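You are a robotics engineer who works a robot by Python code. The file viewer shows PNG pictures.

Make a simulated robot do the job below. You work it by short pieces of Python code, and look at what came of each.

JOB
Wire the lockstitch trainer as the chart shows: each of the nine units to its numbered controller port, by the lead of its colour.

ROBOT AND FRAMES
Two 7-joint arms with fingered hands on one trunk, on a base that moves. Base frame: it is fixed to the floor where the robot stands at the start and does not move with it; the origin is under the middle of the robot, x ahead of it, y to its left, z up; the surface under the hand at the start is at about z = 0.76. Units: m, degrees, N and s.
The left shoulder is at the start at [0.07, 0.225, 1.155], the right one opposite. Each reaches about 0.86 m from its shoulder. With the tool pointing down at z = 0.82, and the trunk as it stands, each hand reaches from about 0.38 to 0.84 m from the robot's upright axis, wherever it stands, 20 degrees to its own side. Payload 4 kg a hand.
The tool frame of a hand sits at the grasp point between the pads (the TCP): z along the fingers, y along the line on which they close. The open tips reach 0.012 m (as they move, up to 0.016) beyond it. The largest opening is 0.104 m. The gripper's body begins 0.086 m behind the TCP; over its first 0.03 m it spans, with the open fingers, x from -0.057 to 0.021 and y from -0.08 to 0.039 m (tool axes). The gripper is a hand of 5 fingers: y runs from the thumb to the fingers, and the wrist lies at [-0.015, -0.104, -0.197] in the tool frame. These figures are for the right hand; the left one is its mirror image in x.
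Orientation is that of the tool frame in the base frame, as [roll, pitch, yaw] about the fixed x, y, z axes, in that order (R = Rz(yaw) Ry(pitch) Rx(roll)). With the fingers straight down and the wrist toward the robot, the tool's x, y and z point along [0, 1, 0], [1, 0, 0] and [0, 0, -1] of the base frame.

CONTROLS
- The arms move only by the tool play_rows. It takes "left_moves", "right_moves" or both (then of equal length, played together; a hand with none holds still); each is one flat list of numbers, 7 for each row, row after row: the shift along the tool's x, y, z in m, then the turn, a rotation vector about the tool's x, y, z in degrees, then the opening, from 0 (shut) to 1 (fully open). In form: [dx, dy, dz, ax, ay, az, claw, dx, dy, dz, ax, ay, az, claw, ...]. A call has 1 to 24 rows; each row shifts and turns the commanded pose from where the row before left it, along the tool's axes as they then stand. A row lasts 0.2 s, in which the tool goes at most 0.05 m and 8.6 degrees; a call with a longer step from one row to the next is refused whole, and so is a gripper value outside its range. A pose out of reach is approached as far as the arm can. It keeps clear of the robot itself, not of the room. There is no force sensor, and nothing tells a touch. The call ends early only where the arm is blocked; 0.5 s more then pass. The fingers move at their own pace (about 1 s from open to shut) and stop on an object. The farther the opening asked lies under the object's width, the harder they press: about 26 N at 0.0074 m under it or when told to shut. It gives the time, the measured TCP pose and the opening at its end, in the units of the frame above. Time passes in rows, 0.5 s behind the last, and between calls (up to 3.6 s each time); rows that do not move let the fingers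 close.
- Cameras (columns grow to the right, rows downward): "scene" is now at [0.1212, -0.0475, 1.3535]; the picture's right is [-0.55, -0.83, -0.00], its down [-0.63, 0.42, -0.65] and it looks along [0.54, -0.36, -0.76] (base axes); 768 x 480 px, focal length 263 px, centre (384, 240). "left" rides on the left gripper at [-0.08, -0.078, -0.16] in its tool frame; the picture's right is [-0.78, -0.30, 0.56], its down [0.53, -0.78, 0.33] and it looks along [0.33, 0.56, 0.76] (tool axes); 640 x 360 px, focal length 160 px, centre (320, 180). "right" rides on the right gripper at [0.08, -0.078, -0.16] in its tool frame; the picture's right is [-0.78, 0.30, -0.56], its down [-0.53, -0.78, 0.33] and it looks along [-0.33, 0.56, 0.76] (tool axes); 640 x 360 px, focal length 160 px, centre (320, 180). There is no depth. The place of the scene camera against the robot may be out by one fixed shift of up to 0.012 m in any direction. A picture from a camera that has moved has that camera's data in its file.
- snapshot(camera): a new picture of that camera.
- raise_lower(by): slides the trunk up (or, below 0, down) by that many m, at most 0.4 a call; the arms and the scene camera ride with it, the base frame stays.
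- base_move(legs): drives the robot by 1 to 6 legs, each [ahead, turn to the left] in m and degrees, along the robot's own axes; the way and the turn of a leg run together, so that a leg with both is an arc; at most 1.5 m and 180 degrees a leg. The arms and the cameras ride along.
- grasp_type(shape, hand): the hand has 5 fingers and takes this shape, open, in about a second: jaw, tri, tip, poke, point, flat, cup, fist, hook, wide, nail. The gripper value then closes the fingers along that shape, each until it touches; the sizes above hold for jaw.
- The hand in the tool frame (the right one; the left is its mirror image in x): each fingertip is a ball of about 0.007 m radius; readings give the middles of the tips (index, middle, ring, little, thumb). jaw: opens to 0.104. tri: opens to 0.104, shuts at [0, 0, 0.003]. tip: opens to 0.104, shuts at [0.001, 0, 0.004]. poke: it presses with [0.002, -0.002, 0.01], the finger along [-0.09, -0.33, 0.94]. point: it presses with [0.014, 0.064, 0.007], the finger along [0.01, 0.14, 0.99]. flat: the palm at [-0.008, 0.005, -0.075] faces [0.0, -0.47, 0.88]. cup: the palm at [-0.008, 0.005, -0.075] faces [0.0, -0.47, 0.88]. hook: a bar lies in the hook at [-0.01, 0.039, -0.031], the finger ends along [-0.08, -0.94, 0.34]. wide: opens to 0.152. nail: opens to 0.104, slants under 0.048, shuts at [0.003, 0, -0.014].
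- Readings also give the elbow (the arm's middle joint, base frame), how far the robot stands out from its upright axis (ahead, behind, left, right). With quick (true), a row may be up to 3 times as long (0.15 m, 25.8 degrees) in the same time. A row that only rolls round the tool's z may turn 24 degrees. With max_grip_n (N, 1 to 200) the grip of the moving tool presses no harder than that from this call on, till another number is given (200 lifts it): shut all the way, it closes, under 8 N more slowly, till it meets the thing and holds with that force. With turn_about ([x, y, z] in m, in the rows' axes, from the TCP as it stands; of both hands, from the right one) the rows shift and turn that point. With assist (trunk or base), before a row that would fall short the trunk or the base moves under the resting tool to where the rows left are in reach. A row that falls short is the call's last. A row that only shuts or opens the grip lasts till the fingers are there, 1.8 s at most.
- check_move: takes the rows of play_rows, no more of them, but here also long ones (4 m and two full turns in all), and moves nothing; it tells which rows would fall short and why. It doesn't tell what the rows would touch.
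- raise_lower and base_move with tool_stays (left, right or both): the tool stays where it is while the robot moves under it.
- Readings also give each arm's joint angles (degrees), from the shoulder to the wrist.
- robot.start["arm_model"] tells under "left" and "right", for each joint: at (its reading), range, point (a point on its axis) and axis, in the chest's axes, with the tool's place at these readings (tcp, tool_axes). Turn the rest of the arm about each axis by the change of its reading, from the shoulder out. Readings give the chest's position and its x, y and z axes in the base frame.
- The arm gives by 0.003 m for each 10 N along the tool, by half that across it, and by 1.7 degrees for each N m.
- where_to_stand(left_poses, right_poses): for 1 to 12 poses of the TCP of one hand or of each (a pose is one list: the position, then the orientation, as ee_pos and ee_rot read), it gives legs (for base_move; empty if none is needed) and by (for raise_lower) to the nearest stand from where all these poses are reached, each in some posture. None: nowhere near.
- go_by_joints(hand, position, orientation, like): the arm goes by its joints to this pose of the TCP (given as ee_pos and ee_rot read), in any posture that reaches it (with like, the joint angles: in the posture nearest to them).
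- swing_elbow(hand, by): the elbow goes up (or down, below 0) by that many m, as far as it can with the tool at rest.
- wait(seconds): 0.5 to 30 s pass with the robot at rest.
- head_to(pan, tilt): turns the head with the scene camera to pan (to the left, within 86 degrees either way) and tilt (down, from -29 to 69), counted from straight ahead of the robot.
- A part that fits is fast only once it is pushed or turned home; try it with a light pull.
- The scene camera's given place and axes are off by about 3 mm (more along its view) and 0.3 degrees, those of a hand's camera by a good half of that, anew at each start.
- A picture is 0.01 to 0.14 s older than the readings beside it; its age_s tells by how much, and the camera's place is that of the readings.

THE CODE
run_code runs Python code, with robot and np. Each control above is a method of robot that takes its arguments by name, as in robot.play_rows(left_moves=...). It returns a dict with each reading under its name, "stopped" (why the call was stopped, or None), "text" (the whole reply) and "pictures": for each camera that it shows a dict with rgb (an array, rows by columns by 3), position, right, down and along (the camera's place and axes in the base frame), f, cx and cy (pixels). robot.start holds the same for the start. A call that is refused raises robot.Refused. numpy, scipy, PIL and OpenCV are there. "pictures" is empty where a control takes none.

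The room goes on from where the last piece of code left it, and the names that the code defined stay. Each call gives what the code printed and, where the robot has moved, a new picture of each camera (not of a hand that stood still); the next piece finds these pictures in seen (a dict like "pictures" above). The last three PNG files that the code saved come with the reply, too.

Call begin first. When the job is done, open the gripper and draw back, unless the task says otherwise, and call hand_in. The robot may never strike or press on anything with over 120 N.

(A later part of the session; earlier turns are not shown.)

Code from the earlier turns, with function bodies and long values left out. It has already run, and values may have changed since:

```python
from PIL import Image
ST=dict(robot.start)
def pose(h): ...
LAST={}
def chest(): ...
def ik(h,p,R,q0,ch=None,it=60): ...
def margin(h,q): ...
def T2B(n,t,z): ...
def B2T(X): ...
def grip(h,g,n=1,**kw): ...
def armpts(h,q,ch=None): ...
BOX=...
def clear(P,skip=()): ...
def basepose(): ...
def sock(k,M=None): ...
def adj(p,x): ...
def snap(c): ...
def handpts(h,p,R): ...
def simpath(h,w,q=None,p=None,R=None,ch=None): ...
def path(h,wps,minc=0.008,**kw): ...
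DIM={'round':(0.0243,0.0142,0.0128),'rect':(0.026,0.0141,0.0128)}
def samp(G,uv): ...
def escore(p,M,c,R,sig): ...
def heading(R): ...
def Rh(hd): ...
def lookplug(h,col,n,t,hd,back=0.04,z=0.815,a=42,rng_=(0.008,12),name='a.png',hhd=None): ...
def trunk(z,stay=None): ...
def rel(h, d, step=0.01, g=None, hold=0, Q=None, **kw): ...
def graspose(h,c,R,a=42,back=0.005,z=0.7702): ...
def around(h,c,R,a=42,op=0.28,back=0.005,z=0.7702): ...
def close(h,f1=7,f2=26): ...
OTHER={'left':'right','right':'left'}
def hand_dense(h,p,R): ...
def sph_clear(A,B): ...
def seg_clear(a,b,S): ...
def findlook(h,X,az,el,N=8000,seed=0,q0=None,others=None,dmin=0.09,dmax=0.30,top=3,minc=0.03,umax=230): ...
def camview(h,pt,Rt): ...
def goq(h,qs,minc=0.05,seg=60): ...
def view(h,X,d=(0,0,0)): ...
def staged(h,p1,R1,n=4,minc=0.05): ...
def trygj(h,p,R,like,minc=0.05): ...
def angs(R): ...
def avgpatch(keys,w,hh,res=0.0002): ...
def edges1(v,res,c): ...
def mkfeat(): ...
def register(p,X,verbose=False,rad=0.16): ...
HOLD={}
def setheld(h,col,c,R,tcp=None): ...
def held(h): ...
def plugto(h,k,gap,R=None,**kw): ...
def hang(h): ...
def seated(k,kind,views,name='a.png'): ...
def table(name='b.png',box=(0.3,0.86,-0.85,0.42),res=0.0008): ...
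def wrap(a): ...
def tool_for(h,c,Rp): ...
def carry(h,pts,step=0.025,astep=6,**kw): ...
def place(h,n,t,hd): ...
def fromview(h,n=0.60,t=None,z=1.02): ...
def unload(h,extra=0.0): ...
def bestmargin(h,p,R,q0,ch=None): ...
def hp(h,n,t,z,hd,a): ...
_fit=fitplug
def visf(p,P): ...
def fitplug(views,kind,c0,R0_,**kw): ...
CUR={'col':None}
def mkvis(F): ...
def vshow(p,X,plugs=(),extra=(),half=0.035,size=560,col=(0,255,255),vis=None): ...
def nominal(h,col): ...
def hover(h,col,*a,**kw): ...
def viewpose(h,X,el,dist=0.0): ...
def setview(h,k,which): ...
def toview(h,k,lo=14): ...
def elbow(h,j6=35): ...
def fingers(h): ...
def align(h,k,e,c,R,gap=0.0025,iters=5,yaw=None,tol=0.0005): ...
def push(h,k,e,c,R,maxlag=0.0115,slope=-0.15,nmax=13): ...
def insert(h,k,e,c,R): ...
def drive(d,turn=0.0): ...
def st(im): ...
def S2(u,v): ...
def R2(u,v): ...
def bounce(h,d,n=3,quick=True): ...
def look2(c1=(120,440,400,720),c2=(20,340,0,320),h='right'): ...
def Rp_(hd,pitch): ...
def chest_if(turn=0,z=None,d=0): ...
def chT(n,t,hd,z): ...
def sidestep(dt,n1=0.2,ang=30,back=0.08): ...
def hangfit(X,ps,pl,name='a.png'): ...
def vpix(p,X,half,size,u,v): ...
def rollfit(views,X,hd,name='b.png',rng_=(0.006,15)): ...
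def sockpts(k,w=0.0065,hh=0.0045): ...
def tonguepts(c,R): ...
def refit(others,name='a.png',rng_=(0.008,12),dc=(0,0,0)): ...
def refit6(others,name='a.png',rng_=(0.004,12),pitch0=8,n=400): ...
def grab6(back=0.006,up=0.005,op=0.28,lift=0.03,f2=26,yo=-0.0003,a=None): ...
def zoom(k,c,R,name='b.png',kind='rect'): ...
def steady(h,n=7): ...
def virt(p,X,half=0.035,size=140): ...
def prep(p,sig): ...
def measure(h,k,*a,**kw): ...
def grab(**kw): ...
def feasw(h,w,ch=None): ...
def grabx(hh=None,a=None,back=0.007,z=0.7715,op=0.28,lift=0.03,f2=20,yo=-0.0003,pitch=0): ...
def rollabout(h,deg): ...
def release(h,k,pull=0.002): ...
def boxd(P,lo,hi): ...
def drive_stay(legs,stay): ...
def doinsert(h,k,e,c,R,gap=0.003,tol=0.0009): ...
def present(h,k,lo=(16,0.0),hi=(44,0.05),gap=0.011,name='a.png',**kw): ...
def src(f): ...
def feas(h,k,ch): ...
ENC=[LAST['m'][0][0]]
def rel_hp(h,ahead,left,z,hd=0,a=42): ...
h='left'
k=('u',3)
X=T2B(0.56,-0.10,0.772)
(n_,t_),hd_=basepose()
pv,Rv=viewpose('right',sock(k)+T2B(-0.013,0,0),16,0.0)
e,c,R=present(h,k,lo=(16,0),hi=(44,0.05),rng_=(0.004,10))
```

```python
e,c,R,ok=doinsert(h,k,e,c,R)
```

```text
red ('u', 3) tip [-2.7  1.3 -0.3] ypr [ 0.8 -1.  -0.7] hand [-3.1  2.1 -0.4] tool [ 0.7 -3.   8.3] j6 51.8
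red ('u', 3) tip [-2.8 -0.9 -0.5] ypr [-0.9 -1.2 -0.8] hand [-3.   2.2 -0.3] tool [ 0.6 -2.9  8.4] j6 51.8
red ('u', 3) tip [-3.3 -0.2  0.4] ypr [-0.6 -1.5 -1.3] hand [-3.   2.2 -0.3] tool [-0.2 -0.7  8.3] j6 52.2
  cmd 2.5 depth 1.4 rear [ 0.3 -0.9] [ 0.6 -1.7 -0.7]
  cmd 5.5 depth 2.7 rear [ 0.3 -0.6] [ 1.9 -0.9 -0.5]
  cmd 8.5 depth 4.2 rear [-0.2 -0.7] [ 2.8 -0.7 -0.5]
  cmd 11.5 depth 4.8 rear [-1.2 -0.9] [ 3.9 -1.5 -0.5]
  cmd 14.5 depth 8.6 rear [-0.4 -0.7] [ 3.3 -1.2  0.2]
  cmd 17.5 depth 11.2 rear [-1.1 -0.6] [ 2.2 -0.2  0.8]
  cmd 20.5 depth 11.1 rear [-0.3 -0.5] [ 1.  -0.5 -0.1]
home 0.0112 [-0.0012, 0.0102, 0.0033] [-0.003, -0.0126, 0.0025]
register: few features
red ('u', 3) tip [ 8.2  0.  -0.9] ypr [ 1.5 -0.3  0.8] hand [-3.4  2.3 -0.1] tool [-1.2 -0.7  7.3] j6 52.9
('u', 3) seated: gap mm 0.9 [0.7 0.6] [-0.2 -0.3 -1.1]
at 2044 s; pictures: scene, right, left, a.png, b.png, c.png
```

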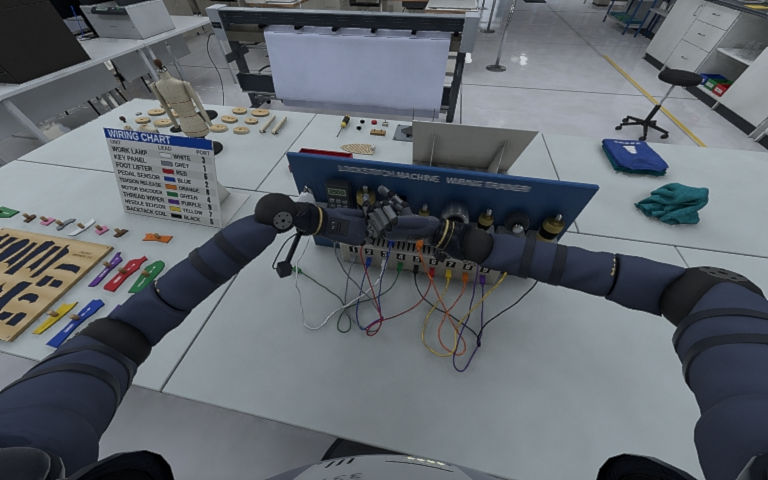

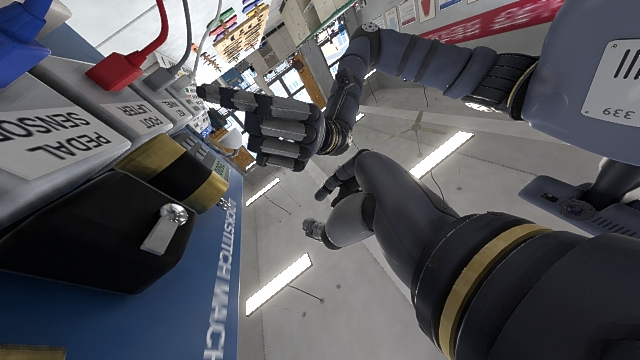

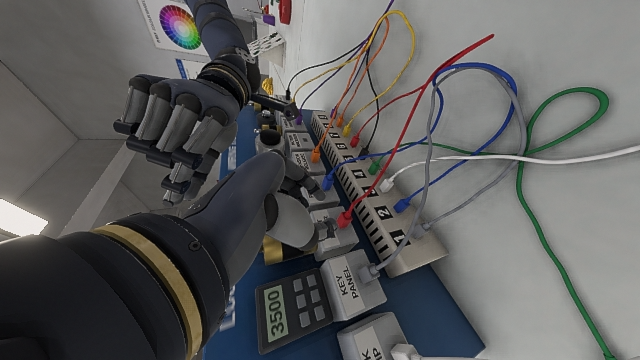

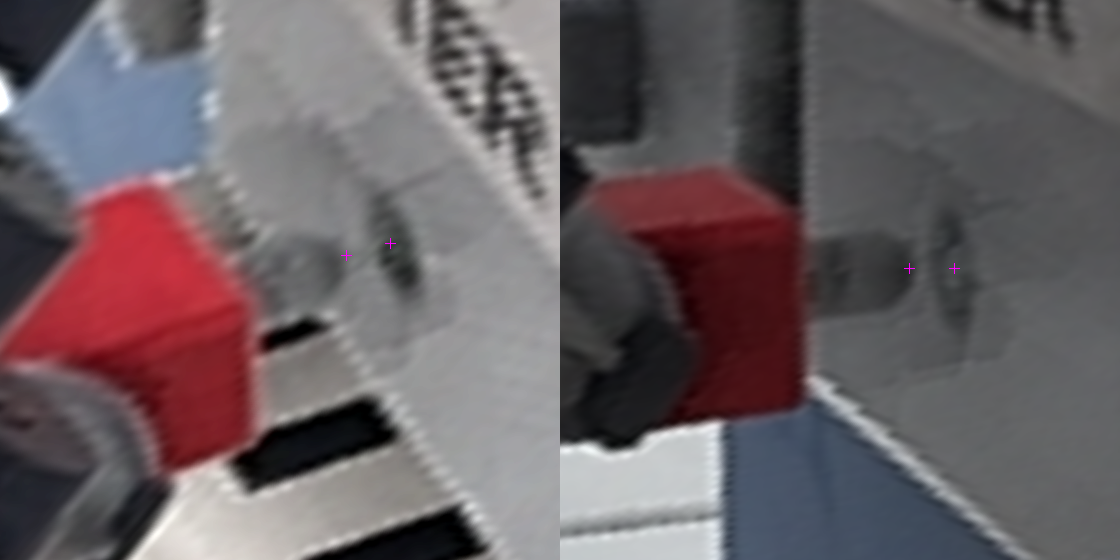

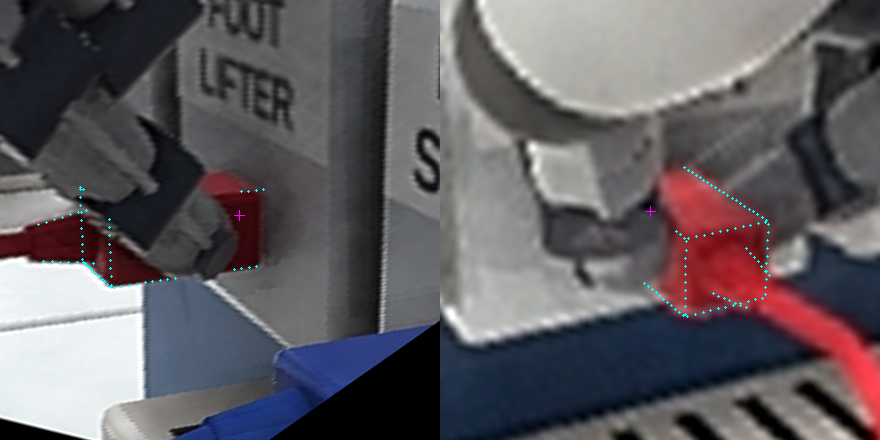

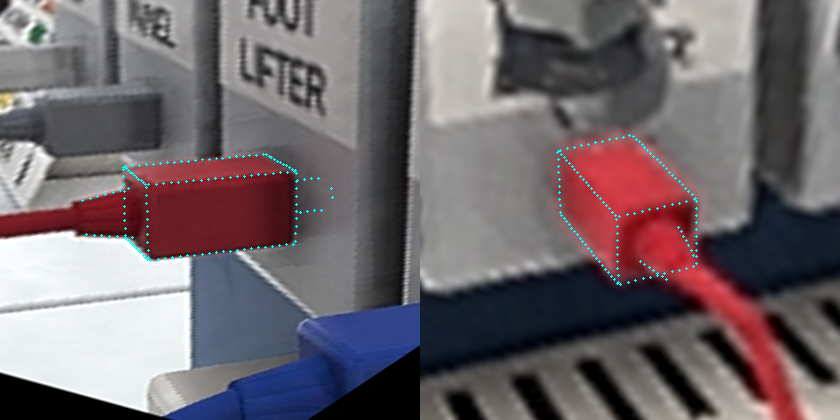

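```python
BOX['w3']=([0.745,-0.017,0.915],[0.79,0.003,0.935])
path('left',[(pose('left')[0]+T2B(-0.04,0.04,0.01),None)])
V=[register(snap('right'),sock(k),True)]
setview('right',k,'hi');V.append(register(snap('right'),sock(k),True));V.append(register(snap('left'),sock(k),True))
seated(k,'round',V,'a.png');seated(k,'round',V[:2],None)
Image.fromarray(np.hstack([vshow(p,sock(k)-T2B(0.006,0,0),half=0.018,size=500,extra=[sock(k)+T2B(0,a*0.0075,b*0.0065) for a in(-1,1) for b in(-1,1)]) for p in V])).save('b.png')
```

```text
reg n 66 med|r| 0.10 shift mm [1.  1.  1.6] rot [-0.2  0.7 -0.1]
view too close 0.010542657354639454
Traceback (most recent call last):
  File "code279", line 4, in <module>
    setview('right',k,'hi');V.append(register(snap('right'),sock(k),True));V.append(register(snap('left'),sock(k),True))
    ~~~~~~~^^^^^^^^^^^^^^^^
  File "code94", line 10, in setview
    if oc<0.012: print('view too close',oc);raise Short()
                                            ^^^^^^^^^^^^^
Short
at 2045 s; pictures: scene, left
```

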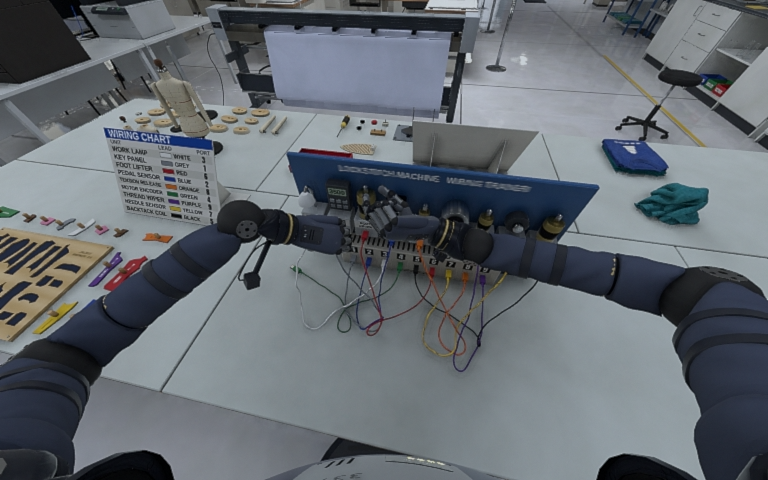

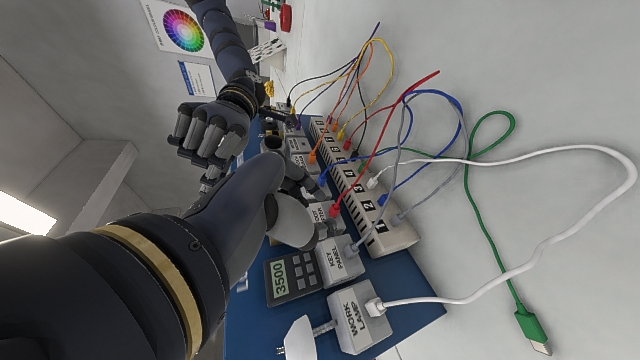

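```python
path('left',[(pose('left')[0]+T2B(-0.04,0.07,-0.01),None)])
V=[register(snap('right'),sock(k),True)]
setview('right',k,'hi');V.append(register(snap('right'),sock(k),True));V.append(register(snap('left'),sock(k),True))
seated(k,'round',V,'a.png');seated(k,'round',V[:2],None)
Image.fromarray(np.hstack([vshow(p,sock(k)-T2B(0.006,0,0),half=0.018,size=500,extra=[sock(k)+T2B(0,a*0.0075,b*0.0065) for a in(-1,1) for b in(-1,1)]) for p in V])).save('b.png');print(DIM)
```

```text
reg n 64 med|r| 0.12 shift mm [0.8 1.  1.5] rot [-0.3  0.6 -0.1]
reg n 55 med|r| 0.11 shift mm [-0.7  0.7 -0.6] rot [-0.5 -0.7 -0.4]
reg n 74 med|r| 0.17 shift mm [-1.1  0.2 -0.4] rot [ 0.  -0.7 -0.1]
('u', 3) seated: gap mm 0.4 [-0.8  0.9] [ 2.2  1.1 -1.9]
('u', 3) seated: gap mm 0.7 [-1.3  1.1] [ 0.2  0.2 -2.2]
{'round': (0.026, 0.0142, 0.0128), 'rect': (0.026, 0.0141, 0.0128)}
at 2048 s; pictures: scene, right, left, a.png, b.png
```

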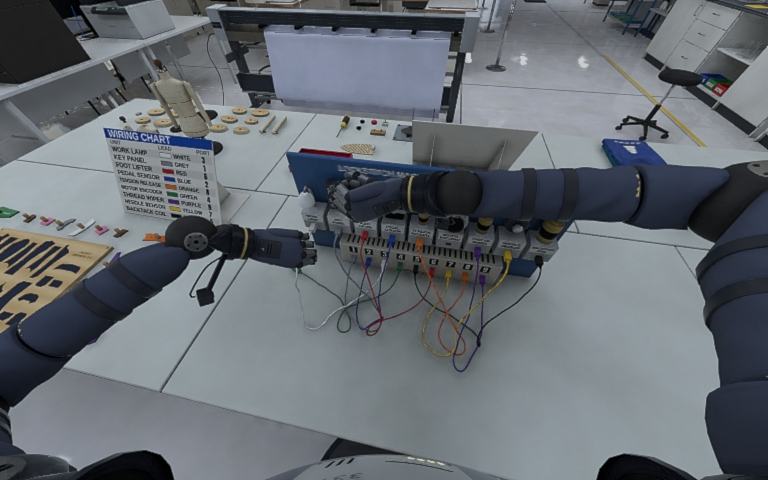

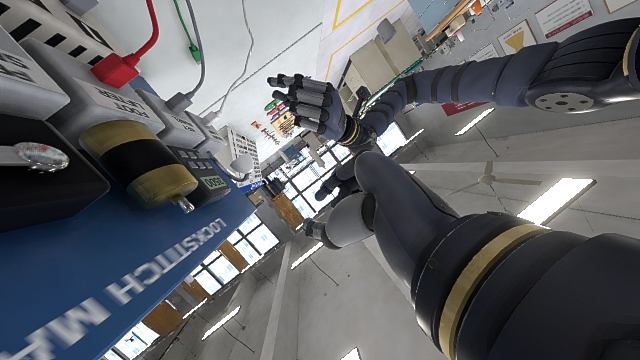

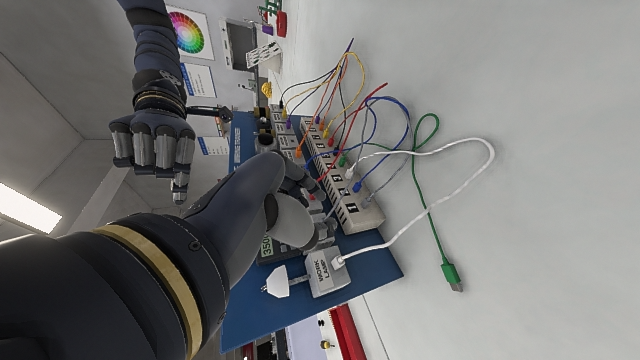

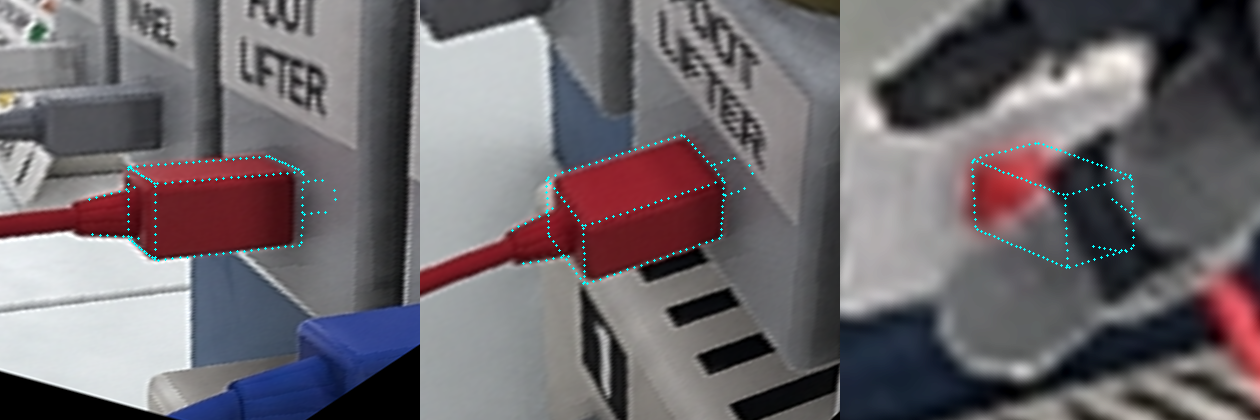

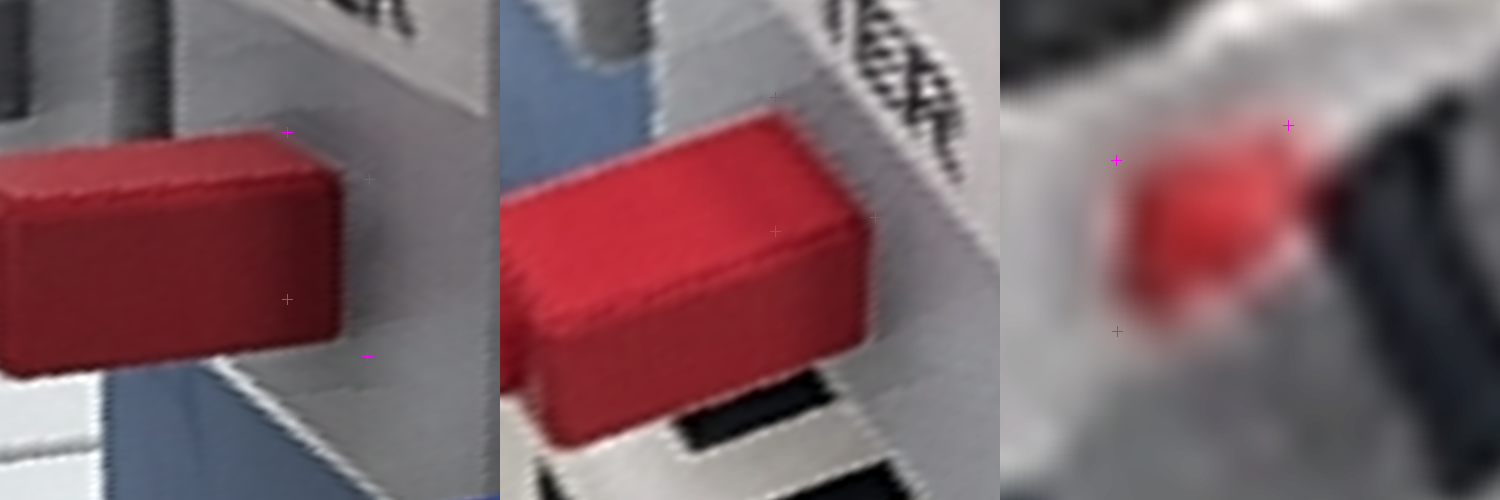

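```python
path('right',[(pose('right')[0]+T2B(-0.04,-0.12,0.0),None)])
pv,Rv=viewpose('right',sock(('u',6))+T2B(-0.013,0,0),30,0.03)
path('right',[(pv+T2B(-0.04,-0.02,0.0),Rv)])
pA=snap('right');ENC.append(pA)
def circ(n,r,zc,t=-0.2288): return [T2B(n,t+r*np.cos(a),zc+r*np.sin(a)) for a in np.linspace(0,2*np.pi,16,endpoint=False)]
X=T2B(0.78,-0.2288,0.995)
Image.fromarray(np.hstack([vshow(p,X,half=0.06,size=600,extra=circ(0.775,0.015,0.998)+[X]) for p in ENC])).save('a.png')
print([np.round(B2T(p['position']),3) for p in ENC])
```

```text
[array([ 0.712, -0.34 ,  0.98 ]), array([ 0.661, -0.438,  1.037])]
at 2052 s; pictures: scene, right, a.png
```

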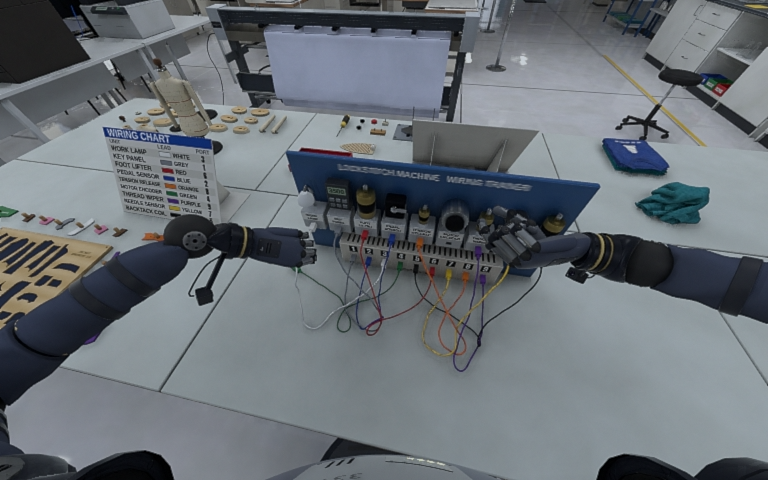

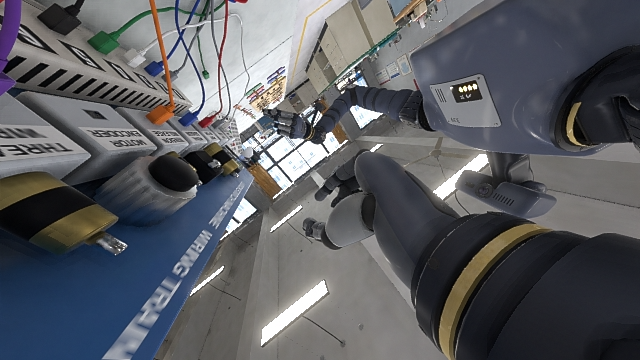

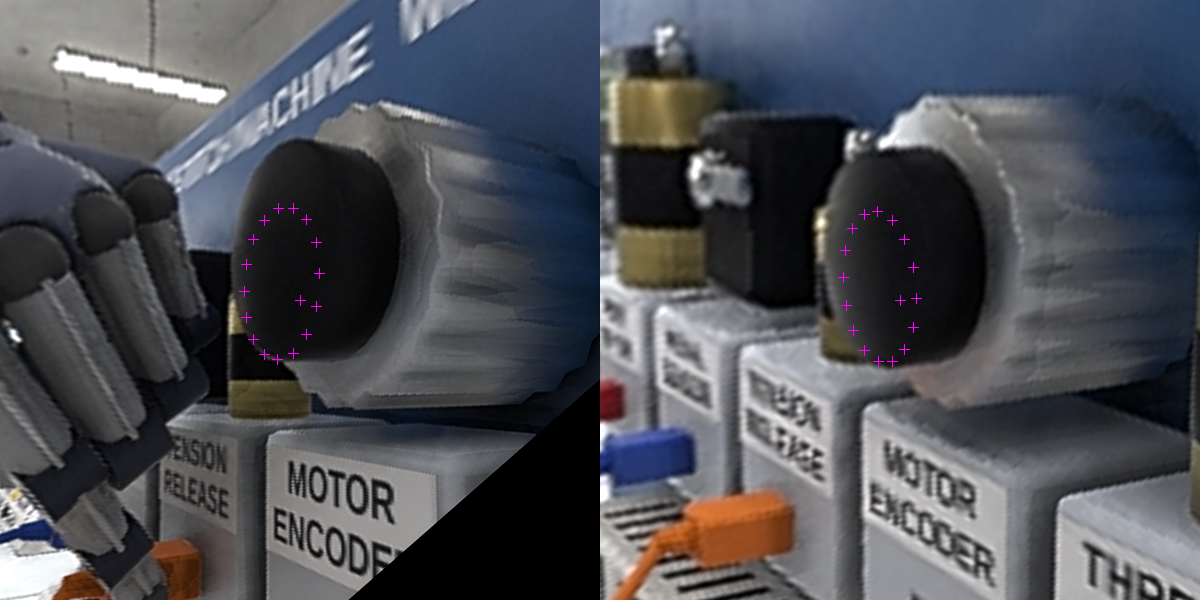

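```python
BOX['enc']=([0.775,-0.252,0.982],[0.84,-0.206,1.04])
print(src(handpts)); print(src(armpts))
sd=np.array([30,40,-40,80,-110,50,110.])
print('u6 holder')
for hh_ in('left','right'):
  for a_ in (42,55):
    for (nb,tb,hb) in ((0.2,-0.174,0),(0.2,-0.174,-15),(0.2,-0.174,-25),(0.2,-0.174,10),(0.15,-0.174,-15)):
        ch=chT(nb,tb,hb,1.26)
        q,e_=ik(hh_,*hp(hh_,0.765,-0.229,0.93,0,a_),sd,ch,it=100)
        out=[]
        for v in((14,0),(44,0.045)):
            pv,Rv=viewpose(OTHER[hh_],sock(('u',6))+T2B(-0.013,0,0),*v);ql,el=ik(OTHER[hh_],pv,Rv,np.array([36.2,38.7,-52.0,95.0,-14.4,47.1,-32.0]),ch,it=100)
            out+=[round(float(el),3),round(margin(OTHER[hh_],ql).min())]
        print(hh_,a_,nb,tb,hb,np.round(q),round(e_,3),round(margin(hh_,q).min()),out)
print('fetch')
for a_ in (0,15,30):
    for (nb,tb,hb) in ((0.2,-0.174,25),(0.2,-0.174,40)):
        ch=chT(nb,tb,hb,1.2)
        q,e_=ik('left',*hp('left',0.727,0.207,0.7715,72,a_),np.array([30,40,-40,80,-60,30,60.]),ch,it=150);print(a_,hb,np.round(q),round(e_,3),round(margin('left',q).min()))
```

```text
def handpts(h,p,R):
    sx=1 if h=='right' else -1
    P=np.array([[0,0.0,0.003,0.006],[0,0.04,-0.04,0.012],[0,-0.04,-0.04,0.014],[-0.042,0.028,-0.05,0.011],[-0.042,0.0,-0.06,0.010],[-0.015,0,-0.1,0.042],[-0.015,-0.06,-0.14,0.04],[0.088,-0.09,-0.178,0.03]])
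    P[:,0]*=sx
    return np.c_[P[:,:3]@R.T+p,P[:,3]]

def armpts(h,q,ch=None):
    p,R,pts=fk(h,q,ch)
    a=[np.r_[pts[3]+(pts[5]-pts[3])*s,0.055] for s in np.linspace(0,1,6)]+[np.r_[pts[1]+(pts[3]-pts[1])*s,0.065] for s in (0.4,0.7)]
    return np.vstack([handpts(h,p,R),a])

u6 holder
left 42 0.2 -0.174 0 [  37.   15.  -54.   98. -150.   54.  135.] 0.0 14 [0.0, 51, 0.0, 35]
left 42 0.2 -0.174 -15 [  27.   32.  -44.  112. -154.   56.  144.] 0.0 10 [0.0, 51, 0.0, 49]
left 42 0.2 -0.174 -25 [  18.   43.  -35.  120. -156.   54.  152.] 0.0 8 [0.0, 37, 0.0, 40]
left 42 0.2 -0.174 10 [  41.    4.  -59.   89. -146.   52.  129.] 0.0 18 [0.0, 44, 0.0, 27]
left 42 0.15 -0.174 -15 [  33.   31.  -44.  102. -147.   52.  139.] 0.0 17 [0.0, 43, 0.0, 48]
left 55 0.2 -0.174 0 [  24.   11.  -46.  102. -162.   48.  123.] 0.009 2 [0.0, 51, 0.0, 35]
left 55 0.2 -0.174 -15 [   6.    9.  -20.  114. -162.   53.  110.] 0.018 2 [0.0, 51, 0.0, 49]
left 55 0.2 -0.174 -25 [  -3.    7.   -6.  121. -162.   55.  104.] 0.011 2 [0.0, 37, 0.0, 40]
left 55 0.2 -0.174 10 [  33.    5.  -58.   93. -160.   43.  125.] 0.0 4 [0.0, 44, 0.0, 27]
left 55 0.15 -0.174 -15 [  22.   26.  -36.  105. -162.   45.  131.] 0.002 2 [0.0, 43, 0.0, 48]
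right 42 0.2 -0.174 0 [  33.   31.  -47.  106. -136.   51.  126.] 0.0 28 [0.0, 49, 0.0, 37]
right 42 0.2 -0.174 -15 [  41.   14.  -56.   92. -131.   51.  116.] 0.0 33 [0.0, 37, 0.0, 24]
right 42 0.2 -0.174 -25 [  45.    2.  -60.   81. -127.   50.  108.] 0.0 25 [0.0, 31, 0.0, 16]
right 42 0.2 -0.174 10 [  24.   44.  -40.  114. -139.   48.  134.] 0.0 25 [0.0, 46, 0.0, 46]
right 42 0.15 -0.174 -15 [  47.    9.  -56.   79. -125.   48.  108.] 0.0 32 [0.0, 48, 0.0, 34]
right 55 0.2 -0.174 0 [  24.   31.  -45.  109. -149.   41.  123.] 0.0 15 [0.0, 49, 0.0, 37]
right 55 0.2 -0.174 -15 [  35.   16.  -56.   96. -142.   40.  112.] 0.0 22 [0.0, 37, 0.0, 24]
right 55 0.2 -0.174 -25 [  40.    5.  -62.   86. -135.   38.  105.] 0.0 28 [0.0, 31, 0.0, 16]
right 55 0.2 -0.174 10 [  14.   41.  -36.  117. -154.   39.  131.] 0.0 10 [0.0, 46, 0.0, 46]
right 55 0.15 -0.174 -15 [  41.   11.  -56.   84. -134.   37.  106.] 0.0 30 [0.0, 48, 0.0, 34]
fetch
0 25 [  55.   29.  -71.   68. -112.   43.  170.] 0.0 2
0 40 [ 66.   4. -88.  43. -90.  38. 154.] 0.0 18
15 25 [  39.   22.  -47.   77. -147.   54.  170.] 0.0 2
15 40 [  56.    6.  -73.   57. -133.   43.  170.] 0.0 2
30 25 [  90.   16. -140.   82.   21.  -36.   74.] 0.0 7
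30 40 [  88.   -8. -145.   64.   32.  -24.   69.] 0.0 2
at 2052 s; pictures: none, as the robot has not moved
```

```python
drive(-0.06)
trunk(1.30)
p_,R_=rel_hp('right',0.42,-0.25,1.02)
print(np.round(B2T(p_),3),ik('right',p_,R_,np.array([20,60,-40,120,-110,35,110.])))
ok=trygj('right',p_,R_,np.array([20,60,-40,120,-110,35,110.]))
print(ST['left_joint angles'],ST['right_joint angles'],basepose(),np.round(B2T(pose('left')[0]),3))
(n_,t_),hd_=basepose()
for z_ in (1.2,1.25):
  for (nb,tb,hb) in ((0.2,-0.15,40),(0.2,-0.15,50)):
    ch=chT(nb,tb,hb,z_);c_,C_=chest();p0,R0=pose('left');Q=ch[1]@C_.T;p1=ch[0]+Q@(p0-c_);R1=Q@R0
    for hh in (50,60,70):
        w=[hp('left',0.66,0.24,0.92,hh,0),hp('left',0.727,0.215,0.83,hh,0),hp('left',0.727,0.21,0.7715,hh,0)]
        q,e_,m,res=simpath('left',w,p=p1,R=R1,ch=ch);print(z_,hb,hh,np.round(q),round(e_,3),round(m),{k_:round(float(v),3) for k_,v in res.items() if v<0.06})
```

```text
(array([ 0.1453, -0.1841]), np.float64(10.995946878564586))
[ 0.604 -0.35   1.02 ] (array([   4.4052,   89.3878,  -32.0053,  133.4795, -106.8749,   17.222 ,  119.7862]), np.float64(4.639803917225516e-05))
ok [   4.   89.  -32.  133. -107.   17.  120.] [39.6, 89.3, -67.5, 133.3, -107.6, 16.9, 120.6]
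[26.9, 59.8, -36.2, 116.2, -92.2, 49.7, 94.9] [39.6, 89.3, -67.5, 133.3, -107.6, 16.9, 120.6] (array([ 0.143 , -0.1847]), np.float64(11.001552457683925)) [0.592 0.092 1.015]
1.2 40 50 [  60.   -8.  -52.   24. -104.   59.  113.] 0.0 15 {'table': 0.037, 'trainer': 0.019, 'panel': 0.05, 'lamp': 0.054, 'w1': 0.032}
1.2 40 60 [  56.   -3.  -53.   37. -113.   55.  132.] 0.0 19 {'table': 0.037, 'trainer': 0.018, 'panel': 0.056, 'lamp': 0.056, 'w1': 0.034}
1.2 40 70 [  52.   -1.  -53.   46. -123.   52.  149.] 0.0 7 {'table': 0.037, 'trainer': 0.019, 'panel': 0.058, 'lamp': 0.058, 'w1': 0.035}
1.2 50 50 [ 65. -21. -55.   8. -99.  55. 104.] 0.042 2 {'table': 0.037, 'trainer': 0.019, 'panel': 0.05, 'lamp': 0.054, 'w1': 0.032}
1.2 50 60 [  64.  -21.  -53.    8. -104.   50.  114.] 0.039 2 {'table': 0.037, 'trainer': 0.018, 'panel': 0.056, 'lamp': 0.056, 'w1': 0.034}
1.2 50 70 [  62.  -21.  -51.   11. -113.   46.  127.] 0.031 2 {'table': 0.037, 'trainer': 0.019, 'panel': 0.058, 'lamp': 0.058, 'w1': 0.035}
1.25 40 50 [  61.  -14.  -49.    7. -101.   53.  100.] 0.011 5 {'table': 0.037, 'trainer': 0.019, 'panel': 0.05, 'lamp': 0.054, 'w1': 0.032}
1.25 40 60 [  57.  -11.  -49.   16. -108.   48.  116.] 0.0 12 {'table': 0.037, 'trainer': 0.018, 'panel': 0.056, 'lamp': 0.056, 'w1': 0.034}
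1.25 40 70 [  52.   -6.  -51.   32. -120.   46.  138.] 0.0 10 {'table': 0.037, 'trainer': 0.019, 'panel': 0.058, 'lamp': 0.058, 'w1': 0.035}
1.25 50 50 [ 63. -21. -53.   4. -97.  50.  94.] 0.055 2 {'table': 0.037, 'trainer': 0.019, 'panel': 0.05, 'lamp': 0.054, 'w1': 0.032}
1.25 50 60 [  58.  -21.  -54.   11. -106.   46.  113.] 0.057 2 {'table': 0.037, 'trainer': 0.018, 'panel': 0.056, 'lamp': 0.056, 'w1': 0.034}
1.25 50 70 [  59.  -21.  -52.    8. -111.   40.  122.] 0.044 2 {'table': 0.037, 'trainer': 0.019, 'panel': 0.058, 'lamp': 0.058, 'w1': 0.035}
at 2059 s; pictures: scene, right, left
```

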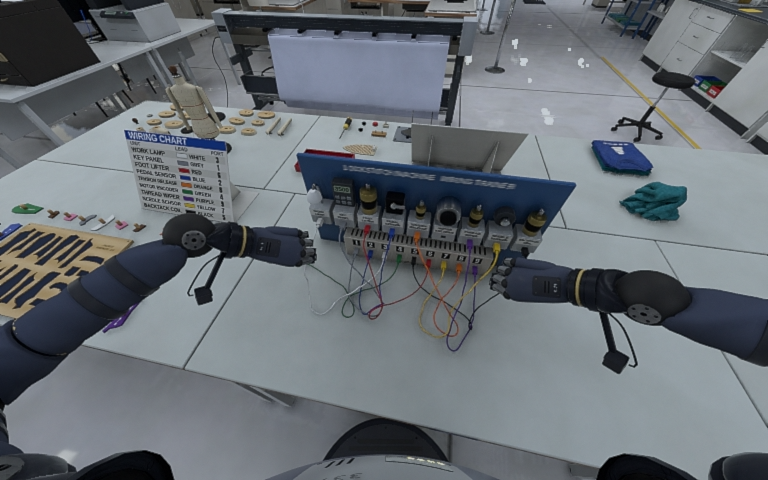

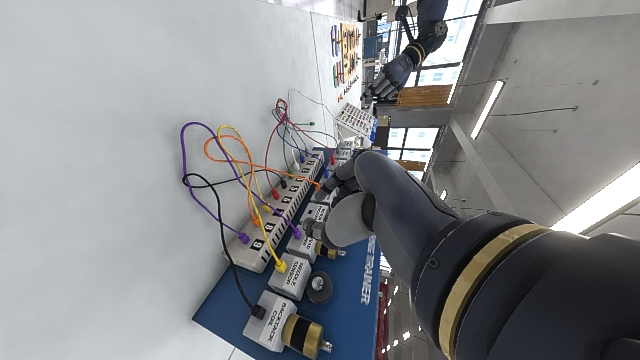

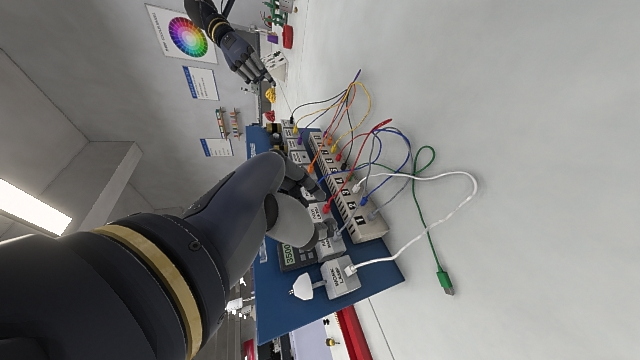

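```python
path('right',[rel_hp('right',0.40,-0.27,1.05,hd=-10)]);print(ST['right_joint angles'])
drive(0,21);drive(0.063)
print(np.round(B2T(pose('right')[0]),3),np.round(B2T(pose('left')[0]),3))
trunk(1.22,'left')
print(np.round(B2T(pose('right')[0]),3),ST['left_joint angles'])
w=[hp('left',0.66,0.26,0.92,58,0),hp('left',0.715,0.235,0.83,58,0),hp('left',0.727,0.21,0.7715,58,0)]
if feasw('left',w):
    path('left',w[:1],g=0.3)
    pG=snap('left');X=T2B(0.728,0.212,0.7664);CUR['col']='green'
    rollfit([pG,snap('scene')],X,72)
```

```text
[42.6, 97.5, -69.2, 141.3, -133.7, 17.9, 154.3]
(array([ 0.142 , -0.1863]), np.float64(31.65080632544245))
(array([ 0.1956, -0.1519]), np.float64(31.627286155001197))
[ 0.68  -0.172  1.051] [0.52  0.268 1.017]
[ 0.681 -0.17   0.971] [36.3, 61.5, -32.9, 120.1, -88.1, 57.8, 103.2]
[  51.   10.  -53.   49. -111.   54.  135.] 0.0 21 {'table': 0.037, 'trainer': 0.018, 'panel': 0.054, 'w1': 0.042}
roll 0 952 [0.73  0.212 0.766] 70
roll 90 939 [0.73  0.211 0.767] 69
at 2067 s; pictures: scene, right, left, b.png
```

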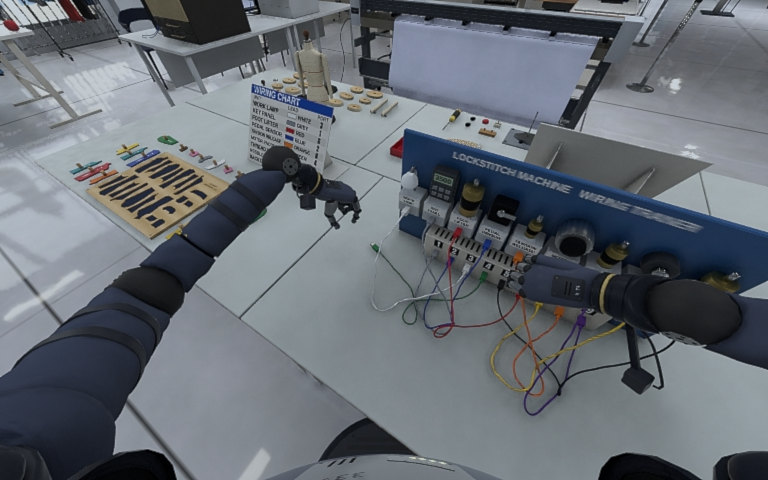

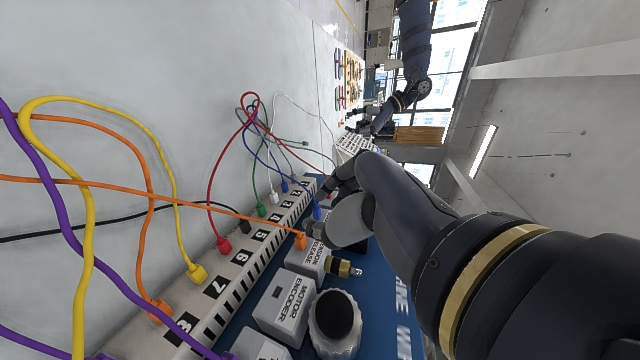

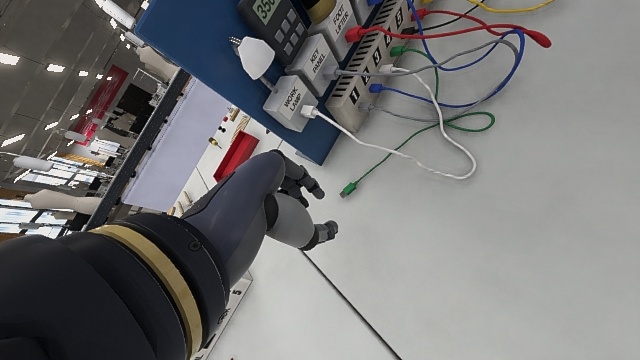

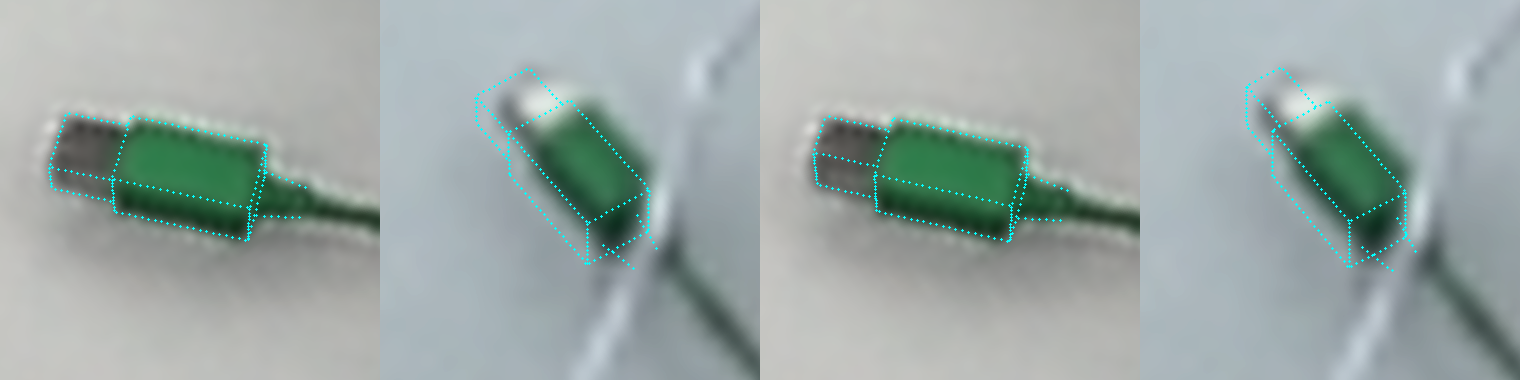

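```python
path('left',[hp('left',0.715,0.245,0.83,58,0)],g=0.3)
pG2=snap('left');X=T2B(0.73,0.212,0.7664)
rollfit([pG2,pG],X,70)
c,Rp=_fit([virt(p,X,0.04,110) for p in (pG2,pG)],'rect',X,Rh(70),rng_=(0.006,12),n=400)
print(B2T(c),heading(Rp));LAST['hov']=('left','green',c,Rp,False,0,pG2)
```

```text
roll 0 1154 [0.729 0.213 0.766] 70
roll 90 1116 [0.729 0.213 0.767] 70
[0.7294 0.2133 0.7664] 69.64493302773732
at 2069 s; pictures: scene, left, b.png
```

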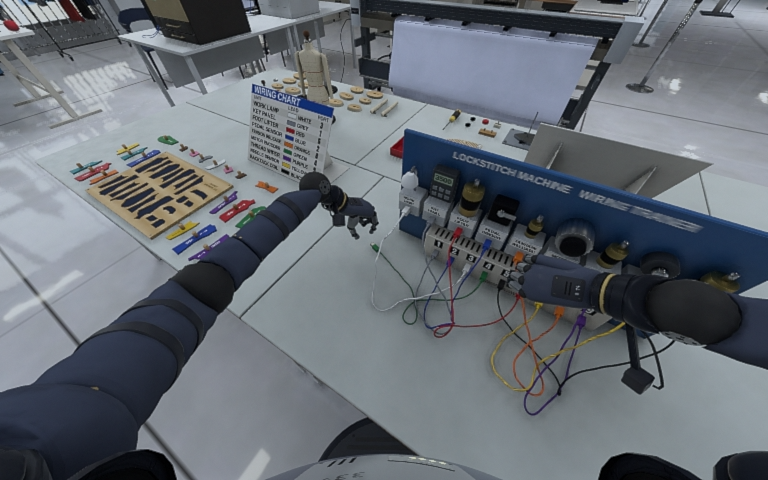

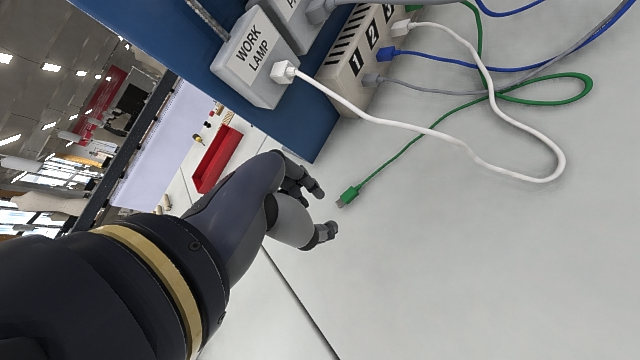

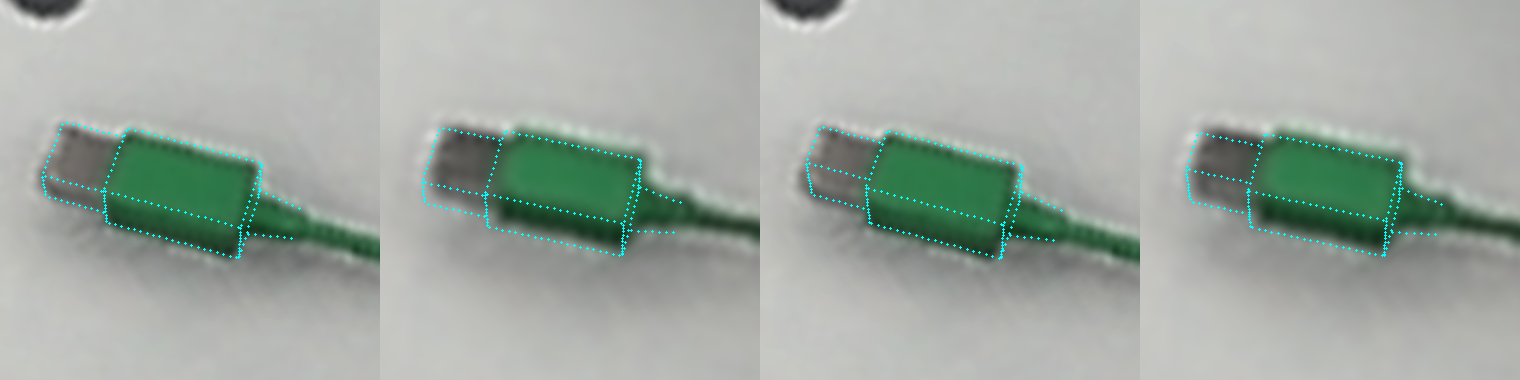

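```python
grabx(hh=63,a=0,back=0.002,z=0.7725,op=0.3,f2=18,lift=0.025)
```

```text
around err mm [ 0.4  0.  -0.3] [50.1, 10.7, -53.5, 51.6, -115.3, 51.9, 143.5]
closed 0.012 0.0095 [-0.0008, 0.0109, 0.0047] [0.0006, -0.0133, 0.0028]
w 0.0089
at 2075 s; pictures: scene, left, a.png
```

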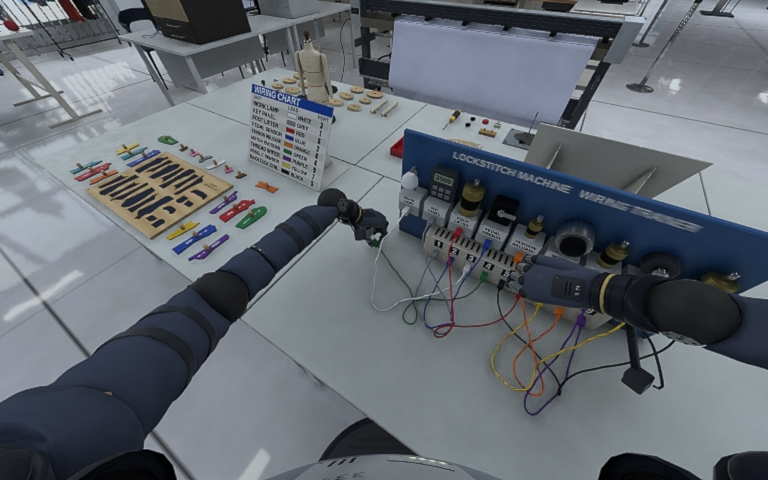

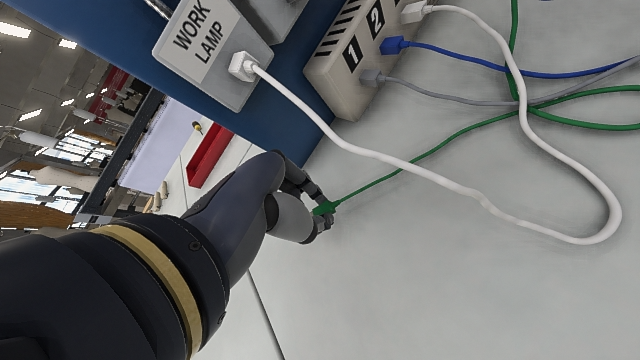

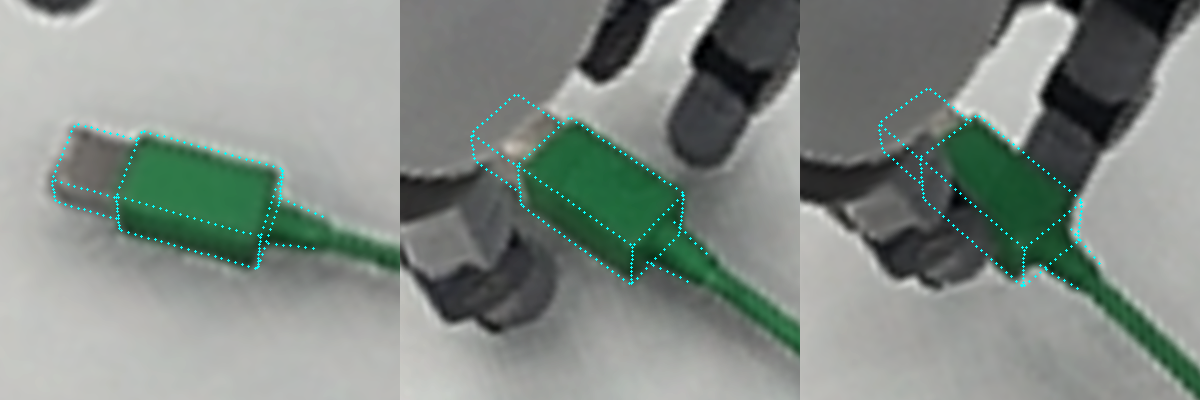

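```python
for hd_ in (50,65,80,95):
    w=[tool_for('left',T2B(n,t,z),Rh(hh)) for n,t,z,hh in [(0.66,0.24,0.78,65),(0.55,0.22,0.78,hd_),(0.48,0.14,0.78,hd_),(0.47,0.08,0.7664,hd_)]]
    q,e_,m,res=simpath('left',w);print(hd_,np.round(q),round(e_,3),round(m),{k_:round(float(v),3) for k_,v in res.items() if v<0.06})
for (nb,tb,hb) in ((0.196,-0.152,32),(0.15,-0.18,32),(0.15,-0.18,15)):
    ch=chT(nb,tb,hb,1.26)
    for hh in (40,70,100,130):
        q,e_=ik('right',*hp('right',0.47,0.08,0.7715,hh,55),np.array([40,30,-70,90,-90,60,40.]),ch,it=100);print(nb,hb,hh,np.round(q),round(e_,3),round(margin('right',q).min()),{k_:round(float(v),3) for k_,v in clear(armpts('right',q,ch)[1:]).items() if v<0.06})
```

```text
50 [  20.   40.  -58.  117. -135.   56.  167.] 0.0 5 {'table': 0.038, 'trainer': 0.042, 'w1': 0.048}
65 [   1.   28.  -39.  121. -151.   66.  170.] 0.0 2 {'table': 0.038, 'trainer': 0.042, 'w1': 0.048}
80 [ -11.   14.  -28.  123. -162.   71.  170.] 0.031 2 {'table': 0.038, 'trainer': 0.042, 'w1': 0.048}
95 [ -19.    1.  -22.  127. -162.   71.  170.] 0.125 2 {'table': 0.038, 'trainer': 0.042, 'w1': 0.048}
0.196 32 40 [ -17.   11.  -40.  105. -162.   24.   90.] 0.0 2 {'table': 0.012}
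0.196 32 70 [  15.   32.  -67.  100. -106.   22.   59.] 0.0 44 {'table': 0.011}
0.196 32 100 [ 26.  27. -66.  86. -77.  54.  24.] 0.0 50 {'table': 0.012}
0.196 32 130 [ 40.  15. -73.  64. -71.  83.   5.] 0.0 32 {'table': 0.012, 'w2': 0.047, 'w3': 0.047}
0.15 32 40 [  -6.   13.  -43.  100. -160.   25.   96.] 0.0 4 {'table': 0.012}
0.15 32 70 [ 20.  29. -65.  93. -95.  27.  50.] 0.0 51 {'table': 0.012}
0.15 32 100 [ 31.  23. -65.  75. -73.  59.  19.] 0.0 46 {'table': 0.012}
0.15 32 130 [ 45.   8. -72.  46. -70.  89.  -3.] 0.0 26 {'table': 0.012, 'w2': 0.047, 'w3': 0.047}
0.15 15 40 [   6.    8.  -59.   90. -151.   26.   91.] 0.0 13 {'table': 0.011}
0.15 15 70 [ 26.  12. -70.  80. -92.  38.  42.] 0.0 35 {'table': 0.012}
0.15 15 100 [ 38.   2. -71.  55. -75.  69.  13.] 0.0 25 {'table': 0.012}
0.15 15 130 [ 51. -21. -79.   8. -73.  97. -19.] 0.032 2 {'table': 0.017, 'w2': 0.057, 'w3': 0.04}
at 2075 s; pictures: none, as the robot has not moved
```

```python
pts=[(0.69,0.23,0.782,60),(0.58,0.235,0.778,48),(0.50,0.17,0.778,38),(0.47,0.08,0.778,35)]
w=[tool_for('left',T2B(n,t,z),Rh(hh)) for n,t,z,hh in pts]
if feasw('left',w):
    carry('left',pts,step=0.018)
    print(ST['left_joint angles'],ST['left_grip_width'])
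    table('b.png',box=(0.3,0.86,-0.5,0.4),res=0.0008)
```

```text
[  25.   39.  -59.  114. -120.   60.  149.] 0.0 23 {'table': 0.05, 'trainer': 0.038, 'w1': 0.046}
[24.3, 38.8, -57.7, 114.5, -120.9, 60.4, 148.7] 0.009
at 2080 s; pictures: scene, left, b.png
```

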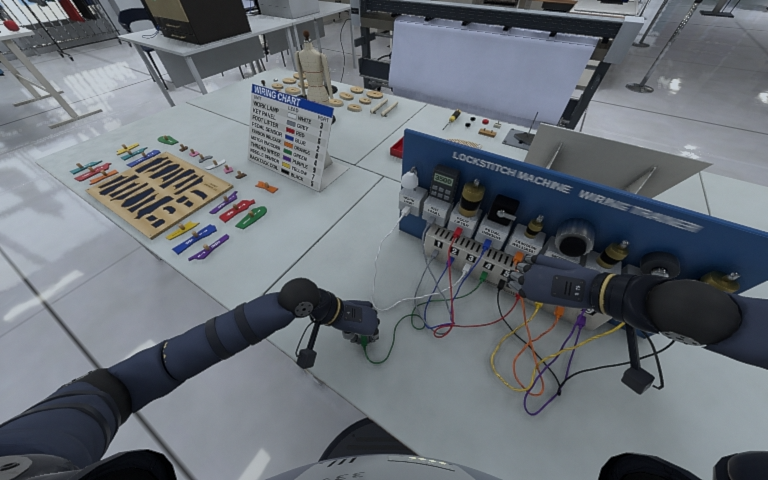

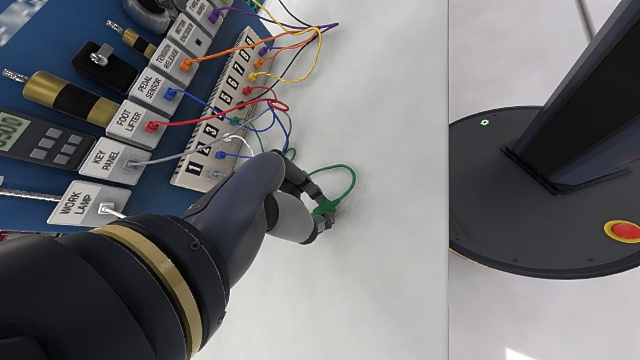

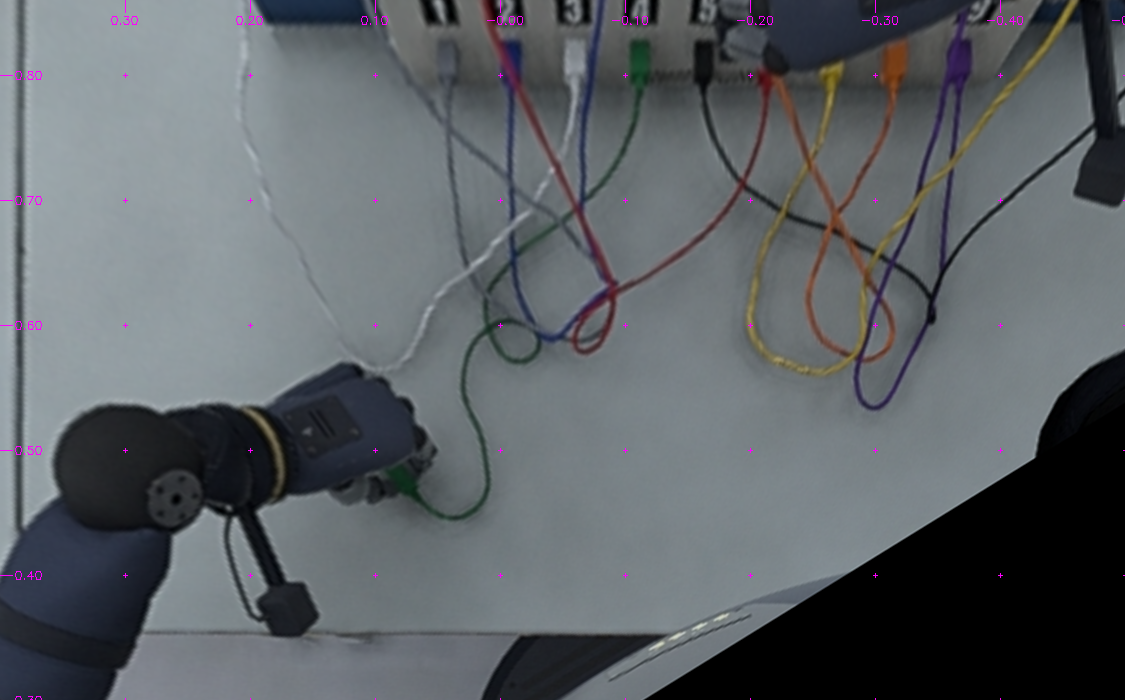

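```python
carry('left',[(0.465,0.10,0.778,42)],step=0.01)
p,Rt=tool_for('left',T2B(0.465,0.10,0.7664),Rh(42));rel('left',[0,0,p[2]-pose('left')[0][2]+0.0003],step=0.004)
grip('left',0.17,n=2);grip('left',0.3,n=2);pQ=snap('left');rel('left',[0,0,0.05],step=0.012);HOLD.pop('left')
pG=snap('left');X=T2B(0.465,0.10,0.7664)
Image.fromarray(np.hstack([vshow(p,X,half=0.06,size=480) for p in (pQ,pG,snap('scene'))])).save('a.png')
```

```text
at 2086 s; pictures: scene, left, a.png
```

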